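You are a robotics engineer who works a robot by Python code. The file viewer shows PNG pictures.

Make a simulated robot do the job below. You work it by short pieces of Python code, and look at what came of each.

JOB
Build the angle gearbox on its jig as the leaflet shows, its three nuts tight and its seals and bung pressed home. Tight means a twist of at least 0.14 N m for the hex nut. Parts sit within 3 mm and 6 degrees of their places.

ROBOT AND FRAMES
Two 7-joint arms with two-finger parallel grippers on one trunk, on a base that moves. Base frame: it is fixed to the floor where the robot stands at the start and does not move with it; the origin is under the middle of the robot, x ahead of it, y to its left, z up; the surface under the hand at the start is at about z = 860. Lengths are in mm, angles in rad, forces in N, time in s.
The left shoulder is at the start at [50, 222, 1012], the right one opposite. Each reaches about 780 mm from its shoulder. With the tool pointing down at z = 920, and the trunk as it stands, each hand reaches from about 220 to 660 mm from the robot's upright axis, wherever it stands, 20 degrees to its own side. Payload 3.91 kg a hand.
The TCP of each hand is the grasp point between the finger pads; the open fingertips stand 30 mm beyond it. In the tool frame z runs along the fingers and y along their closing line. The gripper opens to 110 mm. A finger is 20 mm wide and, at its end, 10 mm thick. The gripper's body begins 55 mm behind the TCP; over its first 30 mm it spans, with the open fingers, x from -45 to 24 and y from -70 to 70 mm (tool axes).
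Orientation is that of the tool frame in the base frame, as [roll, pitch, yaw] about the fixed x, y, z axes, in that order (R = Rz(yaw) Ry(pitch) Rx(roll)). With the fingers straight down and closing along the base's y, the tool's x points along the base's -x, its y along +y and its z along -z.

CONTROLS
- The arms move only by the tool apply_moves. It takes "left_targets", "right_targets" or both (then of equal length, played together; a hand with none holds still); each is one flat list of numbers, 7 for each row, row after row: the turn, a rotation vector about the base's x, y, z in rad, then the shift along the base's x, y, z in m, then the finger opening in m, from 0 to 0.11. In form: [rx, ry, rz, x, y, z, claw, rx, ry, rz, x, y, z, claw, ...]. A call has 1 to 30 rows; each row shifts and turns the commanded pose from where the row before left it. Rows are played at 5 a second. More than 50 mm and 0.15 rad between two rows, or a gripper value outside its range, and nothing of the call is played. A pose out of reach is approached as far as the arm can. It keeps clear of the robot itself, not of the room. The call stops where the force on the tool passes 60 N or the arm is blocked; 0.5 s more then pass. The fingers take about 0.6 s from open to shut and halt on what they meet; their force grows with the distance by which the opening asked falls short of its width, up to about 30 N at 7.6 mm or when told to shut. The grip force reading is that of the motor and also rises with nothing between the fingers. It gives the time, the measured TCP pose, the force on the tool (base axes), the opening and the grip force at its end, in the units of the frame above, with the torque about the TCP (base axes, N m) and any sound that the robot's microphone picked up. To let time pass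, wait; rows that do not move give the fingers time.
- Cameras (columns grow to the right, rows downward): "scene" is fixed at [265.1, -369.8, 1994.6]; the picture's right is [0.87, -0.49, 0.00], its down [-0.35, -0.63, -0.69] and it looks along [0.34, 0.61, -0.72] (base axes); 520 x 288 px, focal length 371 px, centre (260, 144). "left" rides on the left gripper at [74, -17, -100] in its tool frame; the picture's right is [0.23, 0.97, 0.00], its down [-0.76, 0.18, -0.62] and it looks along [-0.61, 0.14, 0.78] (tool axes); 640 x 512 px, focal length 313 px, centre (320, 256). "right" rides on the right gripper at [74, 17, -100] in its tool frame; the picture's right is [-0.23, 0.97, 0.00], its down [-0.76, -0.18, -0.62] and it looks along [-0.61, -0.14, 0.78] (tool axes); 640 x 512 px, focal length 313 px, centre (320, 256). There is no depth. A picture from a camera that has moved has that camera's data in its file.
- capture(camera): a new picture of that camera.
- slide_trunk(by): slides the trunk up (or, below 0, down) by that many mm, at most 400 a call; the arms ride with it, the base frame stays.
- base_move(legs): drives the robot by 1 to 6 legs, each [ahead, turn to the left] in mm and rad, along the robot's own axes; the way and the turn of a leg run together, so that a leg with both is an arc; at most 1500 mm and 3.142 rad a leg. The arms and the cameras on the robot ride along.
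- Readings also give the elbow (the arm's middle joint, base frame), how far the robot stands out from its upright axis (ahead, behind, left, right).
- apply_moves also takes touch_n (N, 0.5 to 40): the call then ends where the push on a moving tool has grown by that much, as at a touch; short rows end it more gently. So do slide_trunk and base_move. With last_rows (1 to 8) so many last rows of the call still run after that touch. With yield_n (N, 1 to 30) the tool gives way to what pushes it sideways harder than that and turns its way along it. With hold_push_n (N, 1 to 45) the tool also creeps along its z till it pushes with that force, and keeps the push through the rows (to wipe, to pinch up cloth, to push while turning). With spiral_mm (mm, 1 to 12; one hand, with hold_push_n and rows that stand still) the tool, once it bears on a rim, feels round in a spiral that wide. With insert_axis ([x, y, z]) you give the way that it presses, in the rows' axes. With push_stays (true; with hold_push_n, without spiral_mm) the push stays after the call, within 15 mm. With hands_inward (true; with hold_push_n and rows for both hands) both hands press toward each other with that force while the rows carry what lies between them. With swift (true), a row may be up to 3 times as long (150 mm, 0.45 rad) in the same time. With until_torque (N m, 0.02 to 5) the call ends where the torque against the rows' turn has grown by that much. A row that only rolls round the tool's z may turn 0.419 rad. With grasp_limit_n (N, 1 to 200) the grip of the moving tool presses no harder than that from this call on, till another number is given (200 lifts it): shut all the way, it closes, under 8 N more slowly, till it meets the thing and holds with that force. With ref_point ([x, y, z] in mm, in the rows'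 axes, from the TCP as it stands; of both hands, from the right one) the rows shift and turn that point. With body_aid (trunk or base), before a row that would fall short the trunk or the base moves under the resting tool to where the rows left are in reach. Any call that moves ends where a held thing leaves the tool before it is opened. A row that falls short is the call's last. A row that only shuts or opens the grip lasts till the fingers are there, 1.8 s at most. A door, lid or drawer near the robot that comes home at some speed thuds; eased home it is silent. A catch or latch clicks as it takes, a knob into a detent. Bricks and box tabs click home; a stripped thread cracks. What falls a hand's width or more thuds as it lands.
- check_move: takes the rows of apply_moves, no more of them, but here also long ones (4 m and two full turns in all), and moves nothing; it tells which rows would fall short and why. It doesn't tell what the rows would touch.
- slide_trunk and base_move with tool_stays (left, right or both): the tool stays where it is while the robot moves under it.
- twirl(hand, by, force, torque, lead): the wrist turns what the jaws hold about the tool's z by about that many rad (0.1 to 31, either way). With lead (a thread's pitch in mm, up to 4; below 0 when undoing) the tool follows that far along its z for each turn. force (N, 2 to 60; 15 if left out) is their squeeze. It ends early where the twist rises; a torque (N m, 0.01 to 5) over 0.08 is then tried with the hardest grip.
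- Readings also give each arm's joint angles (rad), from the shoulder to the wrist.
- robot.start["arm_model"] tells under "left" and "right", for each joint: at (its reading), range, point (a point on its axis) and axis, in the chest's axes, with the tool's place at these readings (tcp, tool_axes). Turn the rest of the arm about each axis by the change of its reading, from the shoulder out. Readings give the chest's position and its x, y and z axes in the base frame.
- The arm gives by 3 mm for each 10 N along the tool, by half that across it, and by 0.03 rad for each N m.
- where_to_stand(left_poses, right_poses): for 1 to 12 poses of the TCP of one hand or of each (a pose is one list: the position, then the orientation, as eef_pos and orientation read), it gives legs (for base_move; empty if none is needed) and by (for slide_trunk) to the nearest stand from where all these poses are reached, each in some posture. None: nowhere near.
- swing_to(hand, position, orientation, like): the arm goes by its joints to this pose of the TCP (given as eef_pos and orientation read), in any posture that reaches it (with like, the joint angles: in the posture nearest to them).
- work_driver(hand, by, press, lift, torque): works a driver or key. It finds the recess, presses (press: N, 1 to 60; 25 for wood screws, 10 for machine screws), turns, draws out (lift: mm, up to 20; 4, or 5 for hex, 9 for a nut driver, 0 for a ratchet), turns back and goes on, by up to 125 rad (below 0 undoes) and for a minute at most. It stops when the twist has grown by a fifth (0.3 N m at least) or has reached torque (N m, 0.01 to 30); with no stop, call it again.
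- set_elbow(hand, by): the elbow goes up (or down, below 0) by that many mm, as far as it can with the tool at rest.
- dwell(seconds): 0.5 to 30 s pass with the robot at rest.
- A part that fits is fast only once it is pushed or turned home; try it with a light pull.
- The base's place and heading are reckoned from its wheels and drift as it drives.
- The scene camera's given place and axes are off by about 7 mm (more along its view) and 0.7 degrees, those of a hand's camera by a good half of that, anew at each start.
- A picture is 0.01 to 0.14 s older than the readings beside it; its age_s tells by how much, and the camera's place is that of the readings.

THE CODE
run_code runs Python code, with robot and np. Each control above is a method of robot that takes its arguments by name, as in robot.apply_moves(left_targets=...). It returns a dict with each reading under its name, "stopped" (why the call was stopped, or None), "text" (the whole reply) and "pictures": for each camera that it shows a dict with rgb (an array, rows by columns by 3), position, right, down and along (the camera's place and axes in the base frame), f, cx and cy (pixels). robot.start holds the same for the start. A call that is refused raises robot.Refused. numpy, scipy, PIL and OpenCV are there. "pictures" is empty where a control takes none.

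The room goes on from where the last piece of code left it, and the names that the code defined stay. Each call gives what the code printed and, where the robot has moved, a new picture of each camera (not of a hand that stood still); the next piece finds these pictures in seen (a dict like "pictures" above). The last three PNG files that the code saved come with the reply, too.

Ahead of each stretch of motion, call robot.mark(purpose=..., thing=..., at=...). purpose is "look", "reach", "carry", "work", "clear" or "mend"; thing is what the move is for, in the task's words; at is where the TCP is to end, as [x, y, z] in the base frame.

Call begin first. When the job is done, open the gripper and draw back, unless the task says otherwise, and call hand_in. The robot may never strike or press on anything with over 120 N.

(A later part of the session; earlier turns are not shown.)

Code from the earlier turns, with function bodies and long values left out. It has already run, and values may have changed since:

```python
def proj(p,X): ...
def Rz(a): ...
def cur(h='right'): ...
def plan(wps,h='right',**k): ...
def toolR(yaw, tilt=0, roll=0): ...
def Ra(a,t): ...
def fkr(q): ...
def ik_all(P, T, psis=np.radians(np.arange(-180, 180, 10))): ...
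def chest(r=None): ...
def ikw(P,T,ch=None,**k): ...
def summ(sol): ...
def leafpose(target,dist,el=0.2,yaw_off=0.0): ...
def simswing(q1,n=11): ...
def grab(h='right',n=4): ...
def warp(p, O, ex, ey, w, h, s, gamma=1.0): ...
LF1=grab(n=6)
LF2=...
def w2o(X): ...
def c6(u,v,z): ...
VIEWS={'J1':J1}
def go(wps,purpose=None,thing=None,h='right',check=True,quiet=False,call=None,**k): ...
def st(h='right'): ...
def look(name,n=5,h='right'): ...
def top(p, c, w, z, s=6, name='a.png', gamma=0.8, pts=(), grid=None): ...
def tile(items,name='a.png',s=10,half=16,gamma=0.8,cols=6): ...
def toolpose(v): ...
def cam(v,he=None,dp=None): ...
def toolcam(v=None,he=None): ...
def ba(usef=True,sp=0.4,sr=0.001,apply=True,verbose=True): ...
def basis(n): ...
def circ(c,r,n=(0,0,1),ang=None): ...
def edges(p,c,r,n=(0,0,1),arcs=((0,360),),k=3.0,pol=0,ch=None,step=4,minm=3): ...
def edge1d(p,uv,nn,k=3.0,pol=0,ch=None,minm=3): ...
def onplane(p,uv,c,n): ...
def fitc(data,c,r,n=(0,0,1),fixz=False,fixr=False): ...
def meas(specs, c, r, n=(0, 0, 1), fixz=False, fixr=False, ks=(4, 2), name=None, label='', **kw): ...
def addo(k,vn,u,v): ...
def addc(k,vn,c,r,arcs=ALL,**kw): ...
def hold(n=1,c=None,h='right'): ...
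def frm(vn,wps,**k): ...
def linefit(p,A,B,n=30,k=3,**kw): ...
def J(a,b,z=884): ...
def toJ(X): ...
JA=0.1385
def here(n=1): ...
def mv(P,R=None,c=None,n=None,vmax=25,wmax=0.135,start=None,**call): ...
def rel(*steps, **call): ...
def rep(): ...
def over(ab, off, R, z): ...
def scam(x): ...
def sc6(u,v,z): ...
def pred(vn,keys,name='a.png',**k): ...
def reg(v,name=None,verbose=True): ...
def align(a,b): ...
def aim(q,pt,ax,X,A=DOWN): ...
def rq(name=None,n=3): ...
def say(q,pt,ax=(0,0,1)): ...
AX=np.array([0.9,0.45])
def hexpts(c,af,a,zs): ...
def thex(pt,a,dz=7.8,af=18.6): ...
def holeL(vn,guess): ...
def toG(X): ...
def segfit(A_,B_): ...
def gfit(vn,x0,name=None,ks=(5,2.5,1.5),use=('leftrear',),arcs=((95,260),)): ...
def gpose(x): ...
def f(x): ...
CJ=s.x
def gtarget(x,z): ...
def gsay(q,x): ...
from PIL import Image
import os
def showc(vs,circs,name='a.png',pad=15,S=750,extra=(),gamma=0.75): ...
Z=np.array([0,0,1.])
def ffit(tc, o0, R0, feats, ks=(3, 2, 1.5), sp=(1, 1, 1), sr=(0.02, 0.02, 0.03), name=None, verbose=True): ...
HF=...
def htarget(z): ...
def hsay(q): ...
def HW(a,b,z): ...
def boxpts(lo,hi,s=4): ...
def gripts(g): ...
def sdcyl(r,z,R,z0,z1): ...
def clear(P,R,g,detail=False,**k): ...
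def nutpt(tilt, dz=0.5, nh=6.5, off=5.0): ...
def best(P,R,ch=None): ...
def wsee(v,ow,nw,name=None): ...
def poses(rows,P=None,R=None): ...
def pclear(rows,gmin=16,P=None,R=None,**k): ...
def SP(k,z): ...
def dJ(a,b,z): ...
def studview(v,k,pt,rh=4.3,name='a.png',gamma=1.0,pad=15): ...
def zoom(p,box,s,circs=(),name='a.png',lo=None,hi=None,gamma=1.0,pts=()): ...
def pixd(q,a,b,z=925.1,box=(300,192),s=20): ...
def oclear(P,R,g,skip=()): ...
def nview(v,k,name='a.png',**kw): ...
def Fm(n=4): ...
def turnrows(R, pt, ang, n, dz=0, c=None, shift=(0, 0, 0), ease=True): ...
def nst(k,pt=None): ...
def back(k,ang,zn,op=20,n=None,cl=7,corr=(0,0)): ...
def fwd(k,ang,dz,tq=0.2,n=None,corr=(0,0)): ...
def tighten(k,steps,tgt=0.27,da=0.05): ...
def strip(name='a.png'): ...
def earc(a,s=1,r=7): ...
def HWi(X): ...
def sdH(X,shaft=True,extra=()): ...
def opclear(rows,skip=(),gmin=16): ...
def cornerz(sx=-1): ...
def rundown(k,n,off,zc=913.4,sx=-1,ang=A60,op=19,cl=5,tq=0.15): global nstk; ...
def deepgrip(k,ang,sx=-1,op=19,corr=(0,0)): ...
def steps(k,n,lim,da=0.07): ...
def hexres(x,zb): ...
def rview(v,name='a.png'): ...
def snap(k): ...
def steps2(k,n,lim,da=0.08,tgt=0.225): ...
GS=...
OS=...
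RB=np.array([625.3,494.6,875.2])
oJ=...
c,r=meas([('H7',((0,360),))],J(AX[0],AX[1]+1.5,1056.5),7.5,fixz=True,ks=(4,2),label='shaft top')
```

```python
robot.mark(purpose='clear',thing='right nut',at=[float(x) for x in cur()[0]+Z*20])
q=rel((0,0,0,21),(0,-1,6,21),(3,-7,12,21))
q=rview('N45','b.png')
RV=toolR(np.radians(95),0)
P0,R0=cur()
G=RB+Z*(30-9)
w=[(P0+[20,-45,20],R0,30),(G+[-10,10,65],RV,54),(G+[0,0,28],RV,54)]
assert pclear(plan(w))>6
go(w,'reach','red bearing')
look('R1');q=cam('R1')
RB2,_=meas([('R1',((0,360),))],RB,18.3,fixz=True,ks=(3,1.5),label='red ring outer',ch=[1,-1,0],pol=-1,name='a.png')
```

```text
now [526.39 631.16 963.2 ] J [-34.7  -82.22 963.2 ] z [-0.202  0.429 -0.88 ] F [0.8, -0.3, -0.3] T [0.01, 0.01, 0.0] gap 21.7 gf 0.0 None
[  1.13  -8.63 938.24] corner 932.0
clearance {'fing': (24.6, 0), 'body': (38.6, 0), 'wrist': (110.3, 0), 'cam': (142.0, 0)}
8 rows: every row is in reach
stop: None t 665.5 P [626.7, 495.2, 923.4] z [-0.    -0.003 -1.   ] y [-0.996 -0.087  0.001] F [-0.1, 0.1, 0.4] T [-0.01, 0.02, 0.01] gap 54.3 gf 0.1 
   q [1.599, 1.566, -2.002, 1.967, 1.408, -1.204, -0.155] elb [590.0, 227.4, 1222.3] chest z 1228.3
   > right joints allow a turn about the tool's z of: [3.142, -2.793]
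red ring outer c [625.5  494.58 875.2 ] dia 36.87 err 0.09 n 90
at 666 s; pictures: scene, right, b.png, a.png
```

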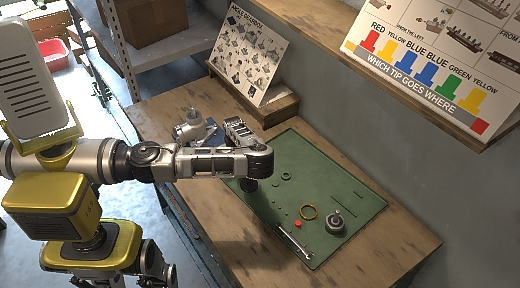

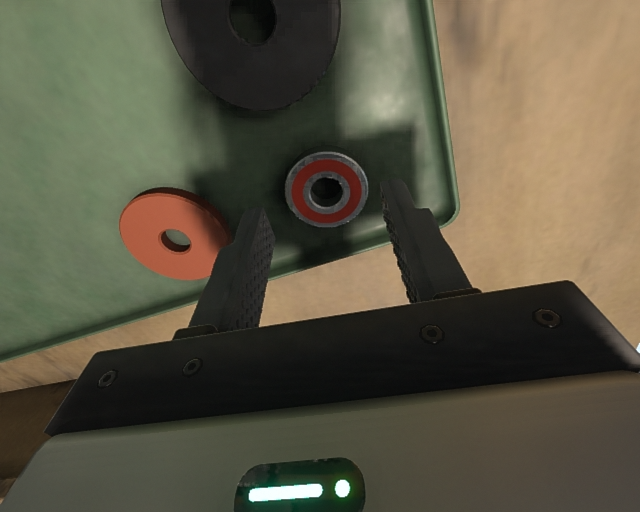

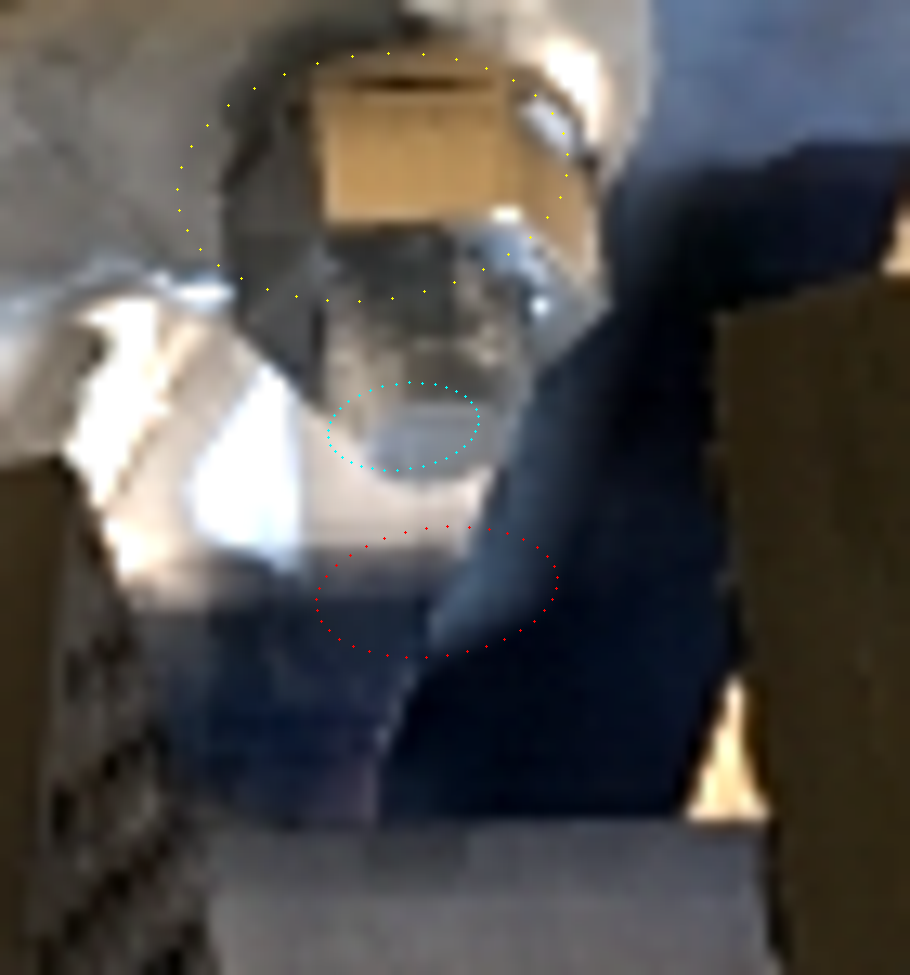

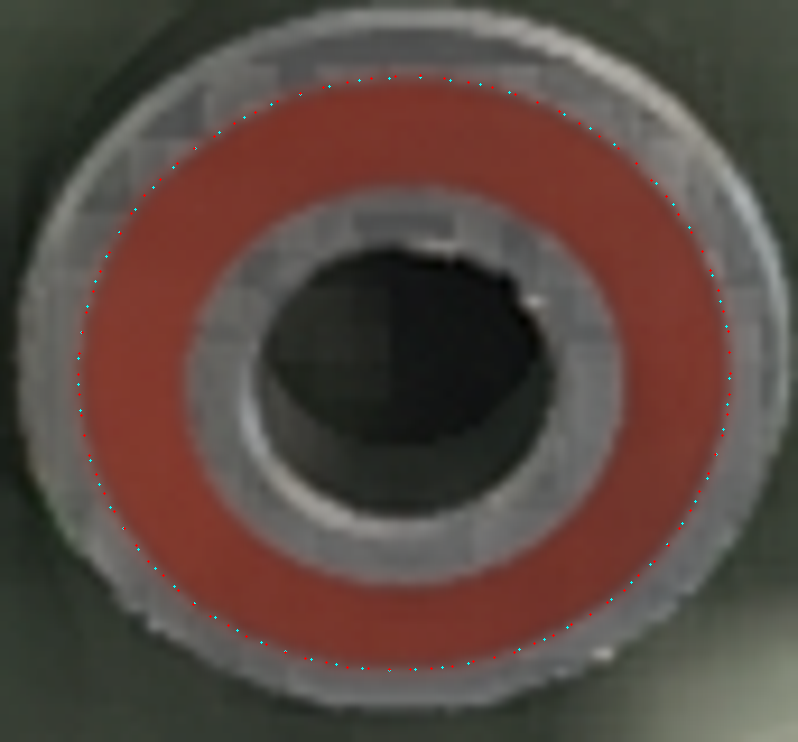

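```python
q=cam('R1');G=RB2+Z*21
q=mv(G,RV,50,vmax=14,start=q,touch_n=4)
look('R2');q=cam('R2')
def redfit(v,c,fixr=True,name=None):
    return meas([(v,((0,360),))],c,18.43,fixr=fixr,fixz=not fixr,ks=(3,1.5),label='red ring',ch=[1,-1,0],pol=-1,name=name)[0]
c=redfit('R2',RB2,False);o=q['R'].T@(c-q['P']);print(o)
assert abs(o[0])<2.5 and abs(o[1])<2 and 19<o[2]<23
q=rel((0,0,0,0),(0,0,0,0),grasp_limit_n=18)
look('R3');q=cam('R3');c=redfit('R3',c,False);ob=q['R'].T@(c-q['P']);nb=q['R'].T@Z;print(ob)
robot.mark(purpose='carry',thing='red bearing over the shaft',at=[float(x) for x in J(AX[0],AX[1],1050)])
q=rel((0,0,6),(0,1,14),(-1,3,16))
look('R4');q=cam('R4')
RF=[(np.zeros(3),18.43,Z,((0,360),),0,4),(np.zeros(3),12.35,Z,((0,360),),0,6)]
o2,R2=ffit(toolcam('R4'),ob,align(Z,nb),RF,sr=(0.03,0.03,0.001),name='a.png');print(o2)
```

```text
now [624.62 493.81 897.35] J [  43.62 -231.82  897.35] z [-0.001 -0.004 -1.   ] F [-1.1, -0.1, -0.5] T [-0.03, 0.0, 0.01] gap 50.5 None
red ring c [624.86 494.04 875.2 ] dia 37.16 err 0.09 n 90
[-0.296 -0.281 22.145]
  now [624.68 493.76 897.45] J [  43.67 -231.87  897.45] z [-0.    -0.004 -1.   ] F [-0.1, 0.2, 0.1] T [0.0, 0.0, 0.05] gap 43.1 gf 17.7 None
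red ring c [624.71 494.01 875.2 ] dia 37.14 err 0.09 n 90
[-0.325 -0.075 22.249]
  now [624.15 497.7  932.69] J [  43.69 -227.9   932.69] z [-0.001 -0.004 -1.   ] F [-0.3, 0.3, -1.5] T [-0.02, -0.03, 0.03] gap 43.1 gf 18.0 None
fit d [ 0.46  0.11 -0.74] deg [ 0.07 -0.16  0.  ] err 0.1 [[90, 60]]
[ 0.139  0.033 21.506]
at 669 s; pictures: scene, right, a.png
```

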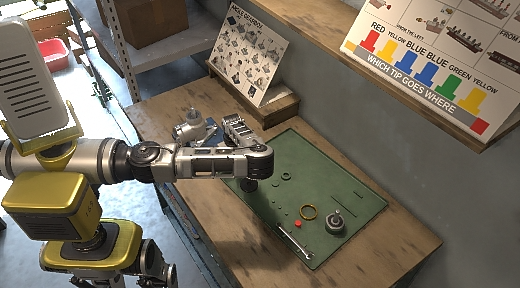

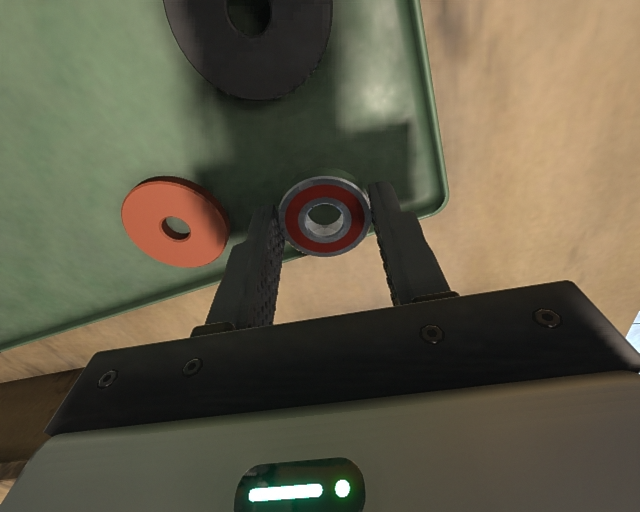

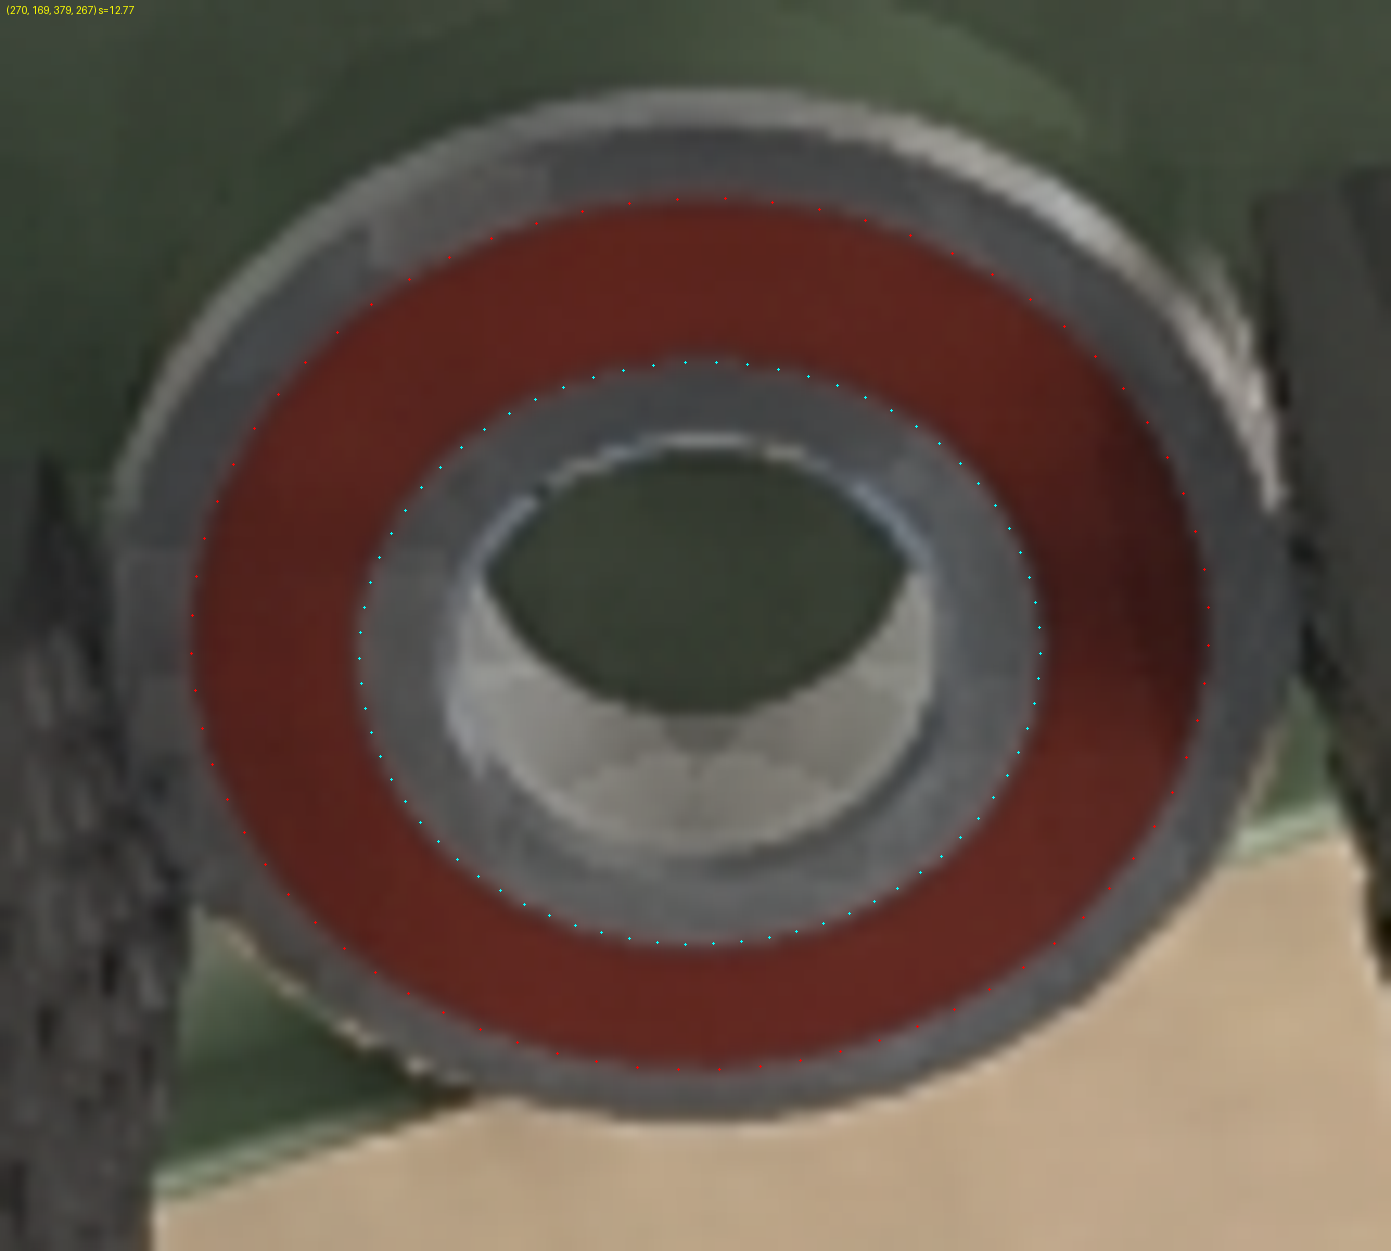

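```python
ob=np.array([-0.1,0.0,21.9])
P0,R0=cur();Rb=align(cam('R4')['R']@nb,Z)@cam('R4')['R'];Rb=toolR(np.radians(95),0)
SH=J(0.9,-0.1,1056.5)
T=SH+Z*(12+6)-Rb@ob
w=[(P0+[-12,35,120],Rb,0),(T+[22,-65,22],Rb,0),(T+[0,0,16],Rb,0),(T,Rb,0)]
pclear(plan(w),gmin=43)
go(w,'carry','red bearing over the shaft',vmax=34)
look('R5');q=cam('R5');X=q['P']+q['R']@ob;print(toJ(X).round(2))
NK=J(CJ[0],CJ[1],1018.4)
zoom(q,(255,110,395,270),8,[(X,18.43),(SH,7.1),(NK,30.45),(NK,22.35)],gamma=0.8)
qr=reg(VIEWS['R5'],'b.png');print(toJ(qr['P']+qr['R']@ob).round(2))
```

```text
clearance {'fing': (15.9, 9), 'body': (94.4, 9), 'wrist': (159.4, 0), 'cam': (148.6, 9)}
12 rows: every row is in reach
stop: None t 672.1 P [549.6, 717.4, 1098.4] z [ 0.003  0.004 -1.   ] y [-0.996 -0.089 -0.004] F [0.6, -0.9, -0.9] T [0.0, -0.02, 0.0] gap 43.1 gf 17.9 
   q [1.862, 0.848, -1.789, 1.621, 1.759, -1.562, 0.164] elb [602.8, 434.1, 1283.4] chest z 1228.9
   > right joints allow a turn about the tool's z of: [2.793, -3.142]
[  -0.38    0.75 1075.93]
reg [4, 6, 58, 18] d [-0.45 -0.6  -0.15] [-0.1  0.6 -1.7] bias 0.45 cost 3.3 TCP in J [  -1.      0.04 1097.68] z [ 0.003  0.004 -1.   ]
[  -0.93    0.22 1075.78]
at 672 s; pictures: scene, right, a.png, b.png
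```

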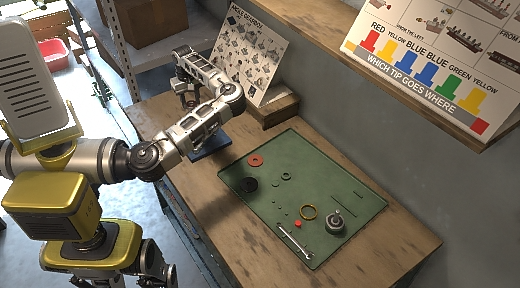

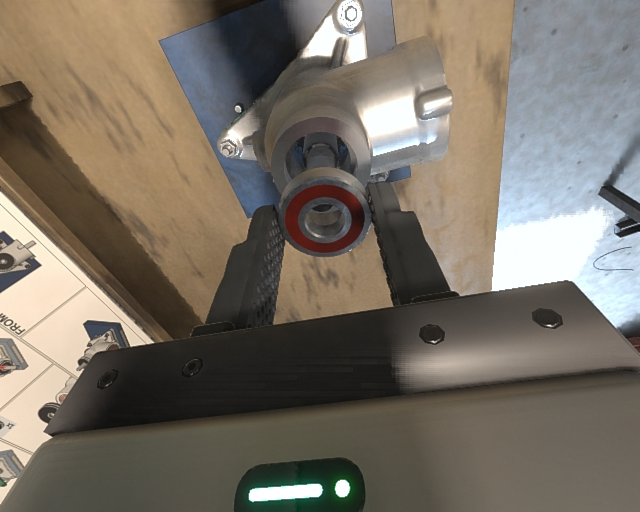

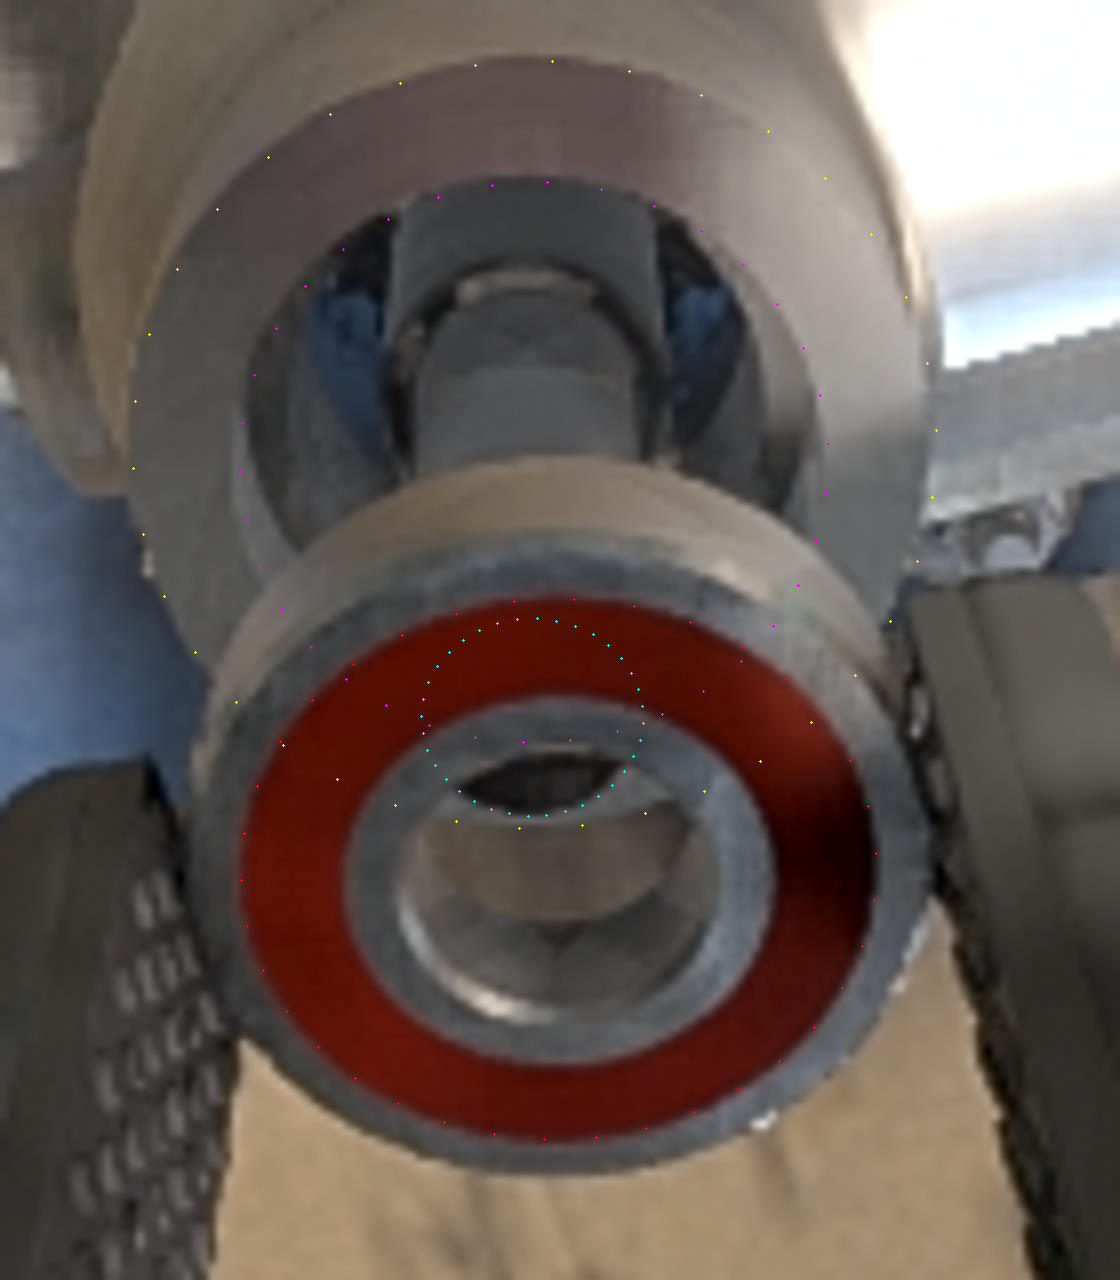

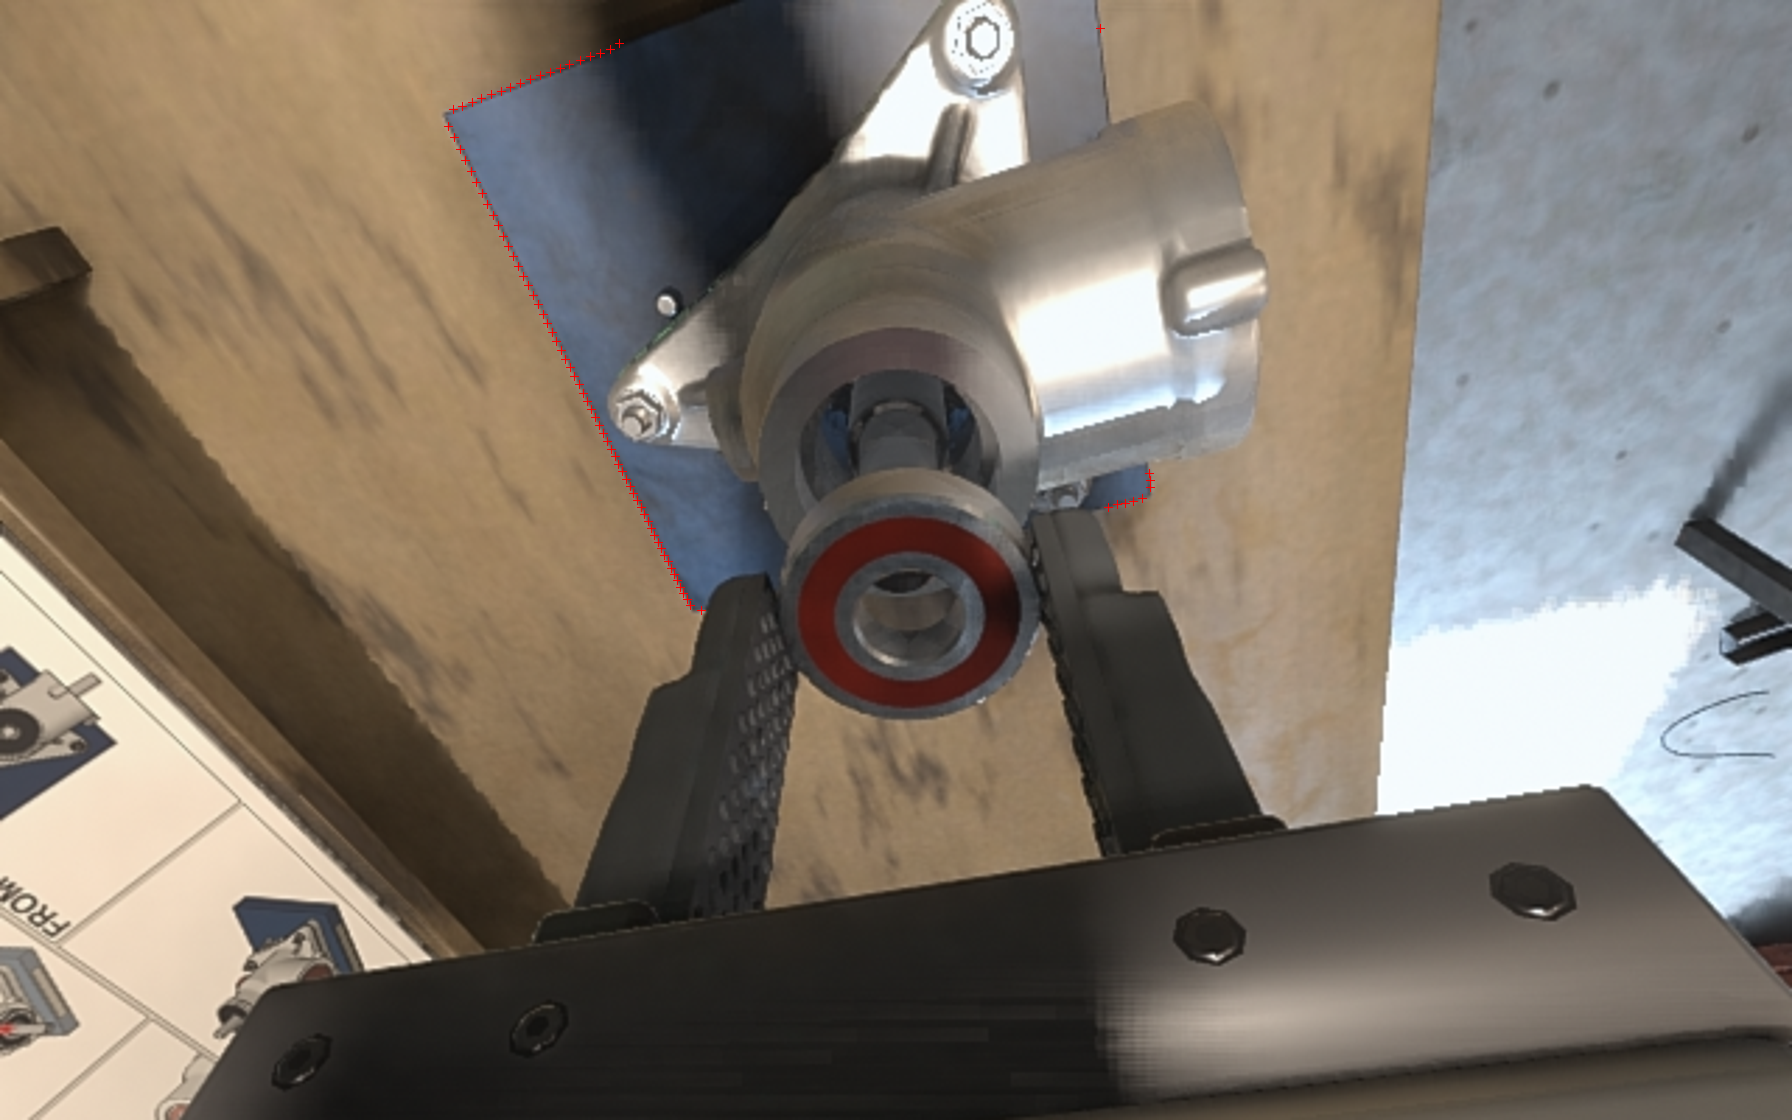

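```python
import inspect
from PIL import Image
Image.fromarray(VIEWS['R5']['rgb'].astype(np.uint8)).resize((1280,1024),Image.LANCZOS).save('r5now.png')
```

```text
at 672 s; pictures: r5now.png
```

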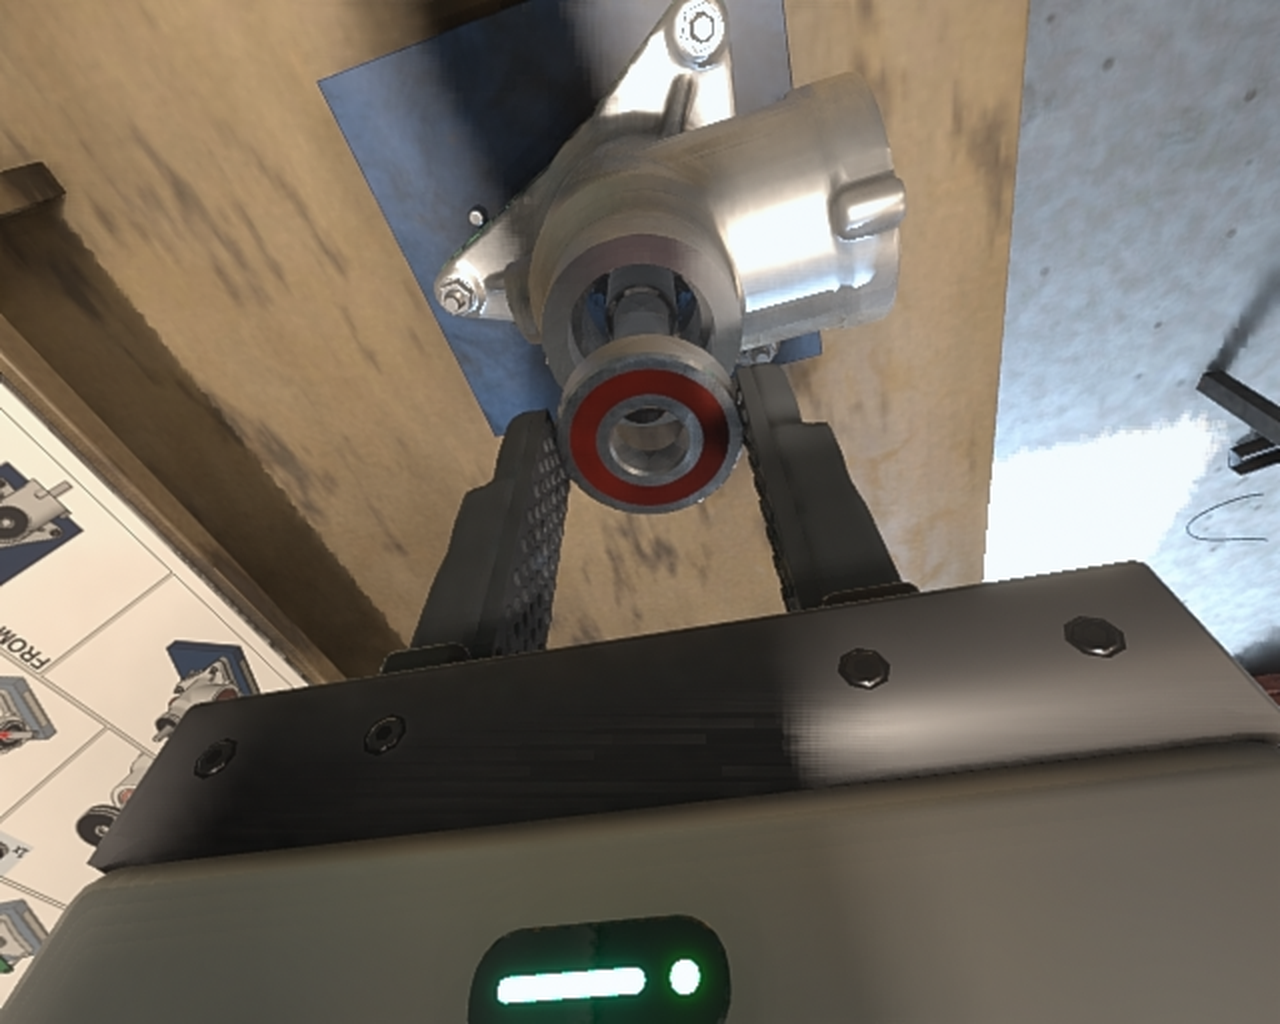

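```python
print(HF, RF, SP, NK, SH)
robot.mark(purpose='carry',thing='red bearing',at=[550.3,718.0,1048.4])
q=rel(dJ(1.0,-0.5,-2.5),dJ(0.4,-0.2,-2.5),(0,0,0),touch_n=5)
look('R6');p=cam('R6')
B=p['P']+p['R']@ob
print('bearing J',toJ(B).round(2))
zoom(p,(250,90,400,270),7,circs=[(SH,7.1,(0,0,1)),(SH,8.5,(0,0,1)),(B,21.5,(0,0,1)),(B-[0,0,12],8.6,(0,0,1))],name='r6.png',gamma=0.7)
```

```text
[(array([  0.,   0., 121.]), 30.45, array([0., 0., 1.]), ((0, 360),), 0, 4), (array([  0.,   0., 121.]), 22.35, array([0., 0., 1.]), ((0, 360),), 0, 6), (array([-39.6,  64.1,  14.2]), 4.05, array([0., 0., 1.]), ((0, 360),), 1, 10), (array([-39.6, -64.1,  14.2]), 4.05, array([0., 0., 1.]), ((0, 360),), 0, 10)] [(array([0., 0., 0.]), 18.43, array([0., 0., 1.]), ((0, 360),), 0, 4), (array([0., 0., 0.]), 12.35, array([0., 0., 1.]), ((0, 360),), 0, 6)] <function SP at 0x7f2d56d7e980> [ 550.159  718.11  1018.4  ] [ 550.317  717.411 1056.5  ]
  now [ 550.89  717.6  1092.2 ] J [   1.49    0.01 1092.2 ] z [ 0.002  0.004 -1.   ] F [0.1, 0.2, -1.7] T [-0.02, -0.03, 0.02] gap 43.1 gf 18.1 None
bearing J [   1.56    0.18 1070.3 ]
at 673 s; pictures: scene, right, r6.png
```

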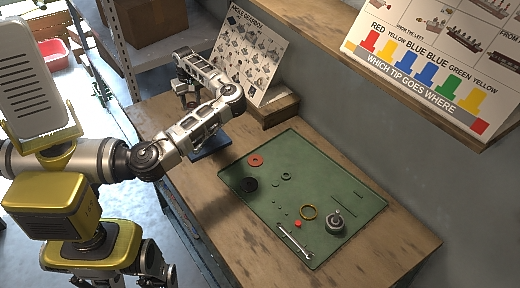

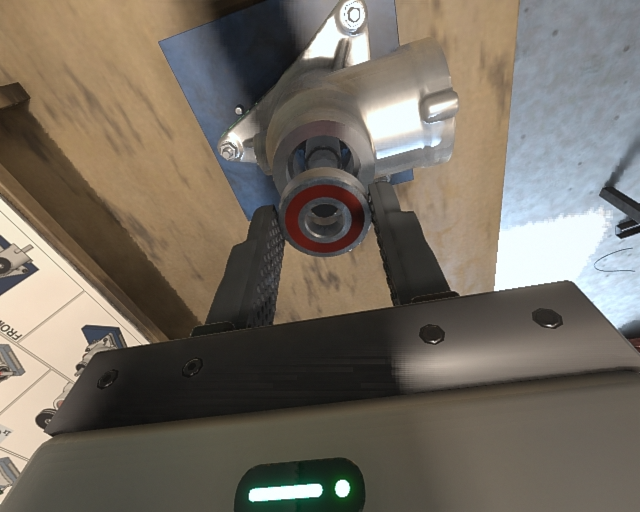

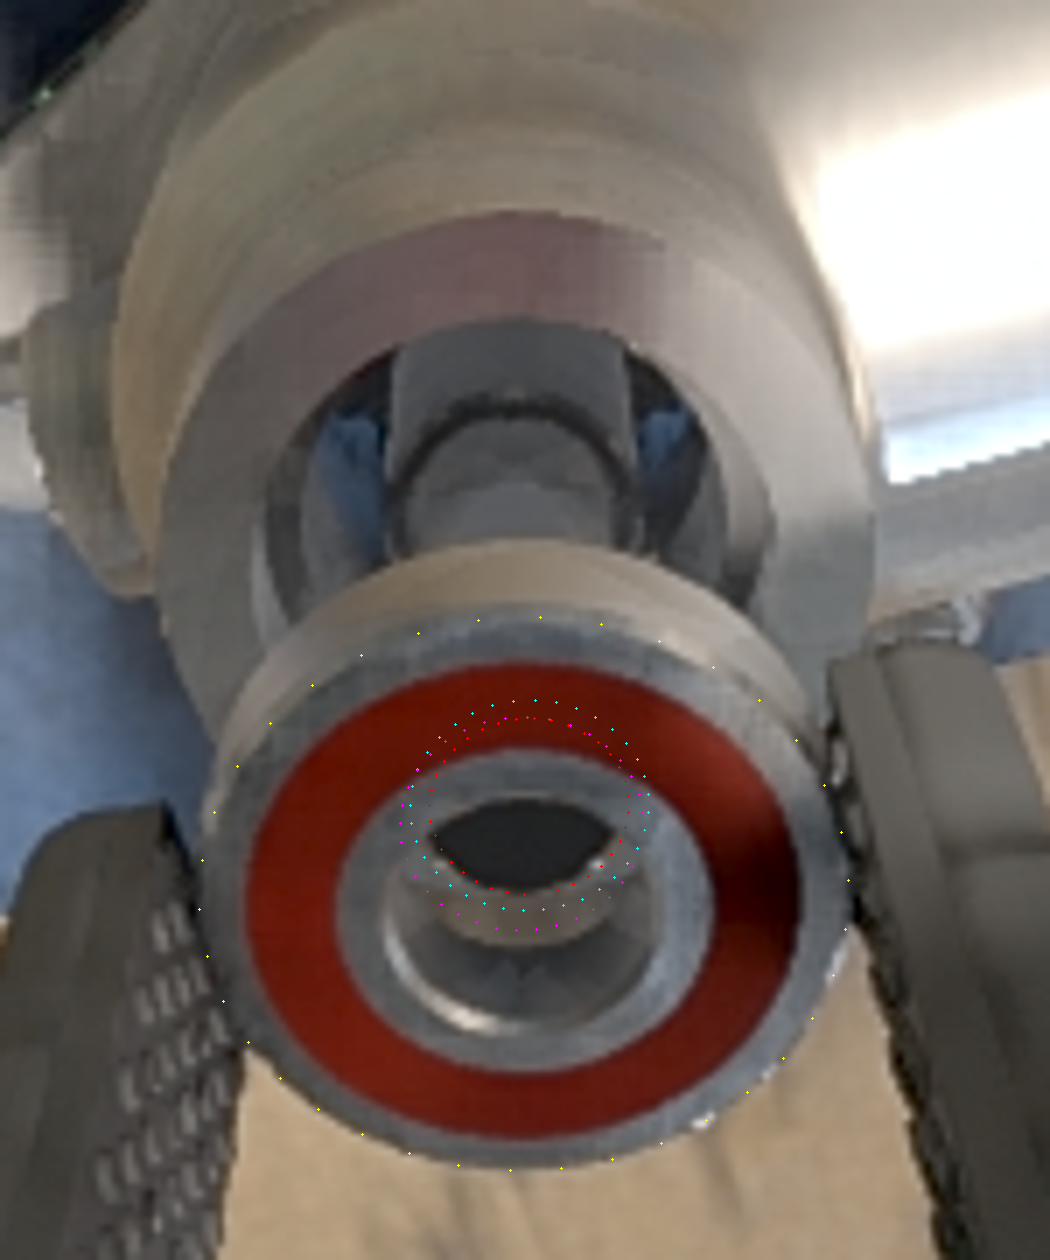

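```python
q=rel(dJ(-0.5,-0.2,-2),dJ(0,0,-3),dJ(0,0,-4),dJ(0,0,-5),dJ(0,0,-5),dJ(0,0,-5),dJ(0,0,-5),dJ(0,0,-5),dJ(0,0,-3),touch_n=6)
look('R7');p=cam('R7')
B=p['P']+p['R']@ob
print('bearing J',toJ(B).round(2))
zoom(p,(240,110,410,280),6,circs=[(NK,22.3,(0,0,1)),(NK,30.4,(0,0,1)),(B,21.5,(0,0,1)),(B-[0,0,12],21.5,(0,0,1))],name='r7.png',gamma=0.7)
```

```text
now [ 550.29  717.09 1055.47] J [   0.83   -0.42 1055.47] z [ 0.002  0.002 -1.   ] F [-0.7, 0.0, -0.9] T [0.03, 0.02, 0.01] gap 43.1 gf 17.6 None
bearing J [   0.88   -0.29 1033.57]
at 675 s; pictures: scene, right, r7.png
```

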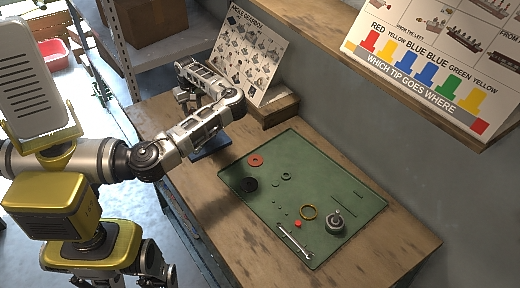

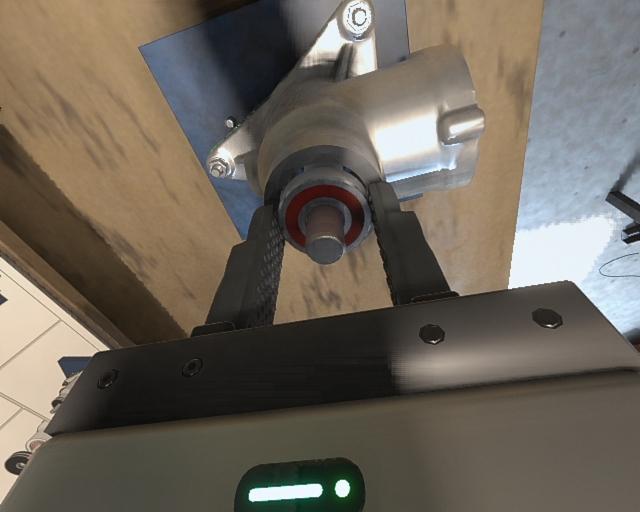

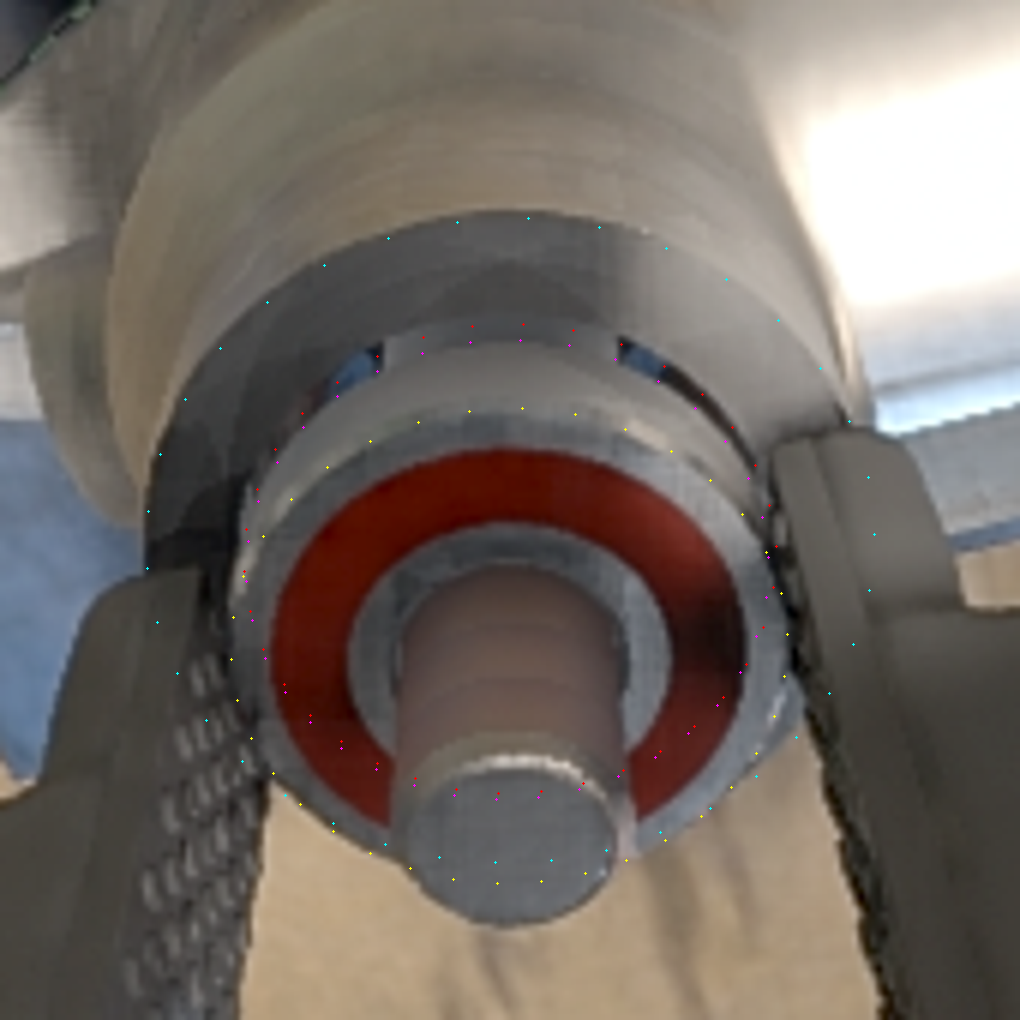

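```python
q=rel(dJ(0.1,0.3,-2.5),dJ(0,0.1,-2),dJ(0,0,-1.5),dJ(0,0,-1),(0,0,0),touch_n=4)
look('R8');p=cam('R8')
B=p['P']+p['R']@ob
print('bearing J',toJ(B).round(2))
zoom(p,(240,110,410,280),6,circs=[(NK,22.3,(0,0,1)),(NK,30.4,(0,0,1)),(B,21.5,(0,0,1))],name='r8.png',gamma=0.7)
```

```text
now [ 550.62  717.62 1048.58] J [   1.23    0.06 1048.58] z [ 0.003  0.003 -1.   ] F [0.3, -0.6, -0.9] T [-0.01, -0.04, -0.03] gap 43.1 gf 17.8 None
bearing J [   1.3     0.22 1026.68]
at 676 s; pictures: scene, right, r8.png
```

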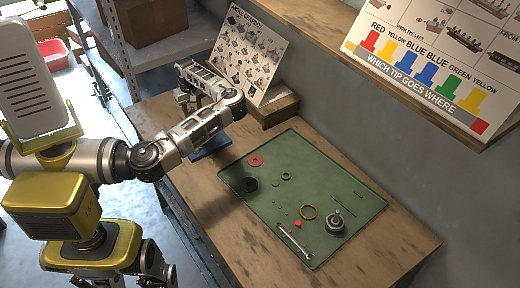

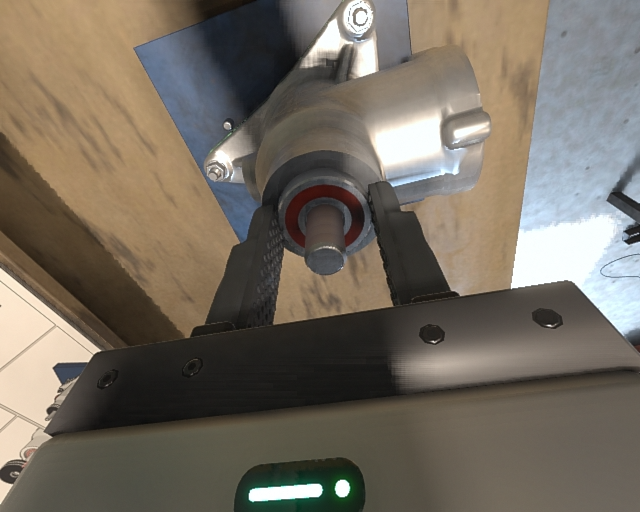

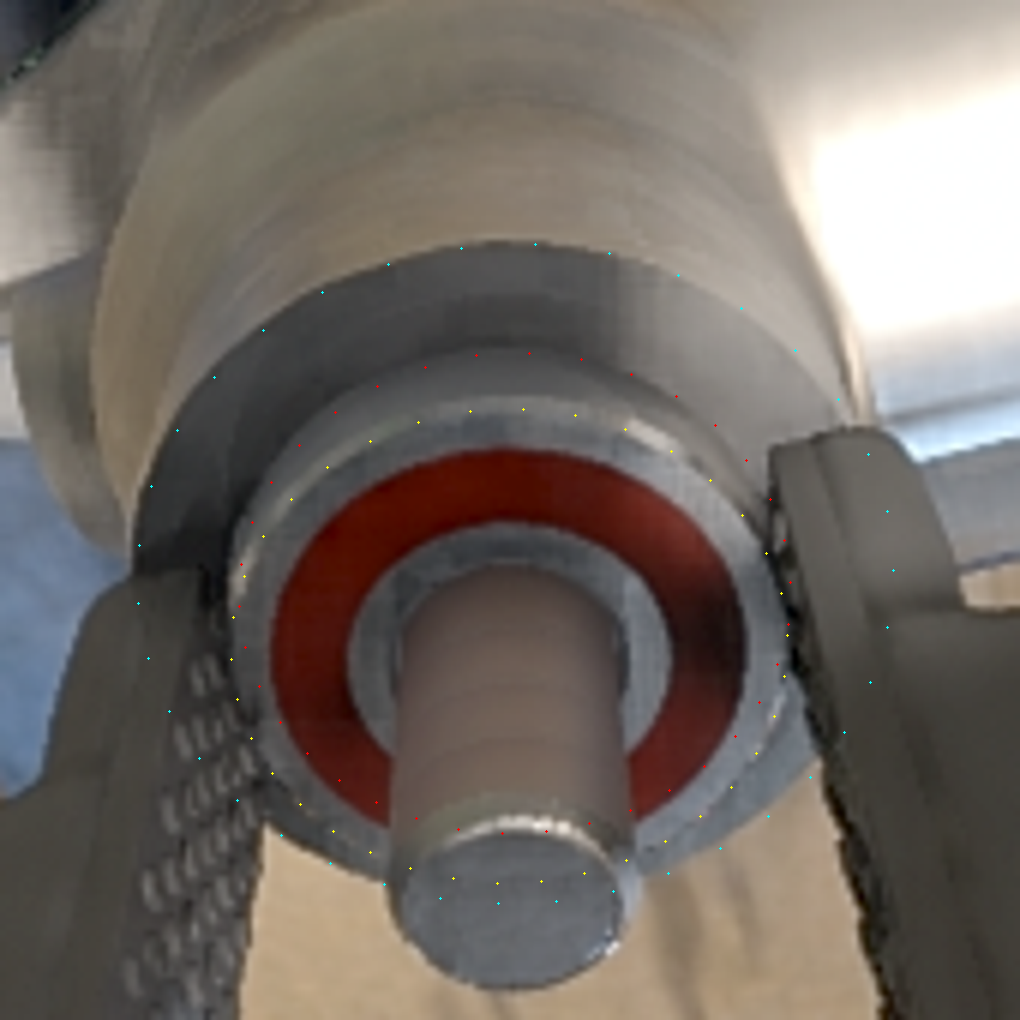

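```python
robot.mark(purpose='clear',thing='red bearing',at=[550.6,717.6,1068])
q=rel((0,0,0,50),(0,0,0,50),(0,0,8,54),(0,0,12,58),grasp_limit_n=200)
look('R9');p=cam('R9')
o,R=ffit(p,NK-[0,0,121],Rz(JA),HF[:2],np.array([2,2,1.]),0.002,name=None)
print(toJ(o+R@[0,0,121]))
o2,R2=ffit(p,o+R@[0,0,121],Rz(JA),RF,np.array([2,2,3.]),0.01,name='r9b.png')
print(toJ(o2))
zoom(p,(240,90,410,260),6,circs=[(o+R@[0,0,121],22.3,(0,0,1)),(o+R@[0,0,121],30.4,(0,0,1)),(o+R@[0,0,121],18.43,(0,0,1))],name='r9.png',gamma=0.7)
```

```text
now [ 549.64  718.   1068.21] J [   0.31    0.57 1068.21] z [ 0.003  0.004 -1.   ] F [-0.1, -0.7, 0.4] T [-0.01, 0.02, 0.04] gap 58.3 gf 0.1 None
fit d [ 0. -0. -0.] deg [ 0.03  0.2  -0.  ] err 0.24 [[83, 49]]
[   1.243    0.5   1018.399]
fit d [ 0. -0. -0.] deg [9.84 0.52 0.06] err 0.68 [[85, 52]]
[   1.243    0.497 1018.398]
at 678 s; pictures: scene, right, r9b.png, r9.png
```

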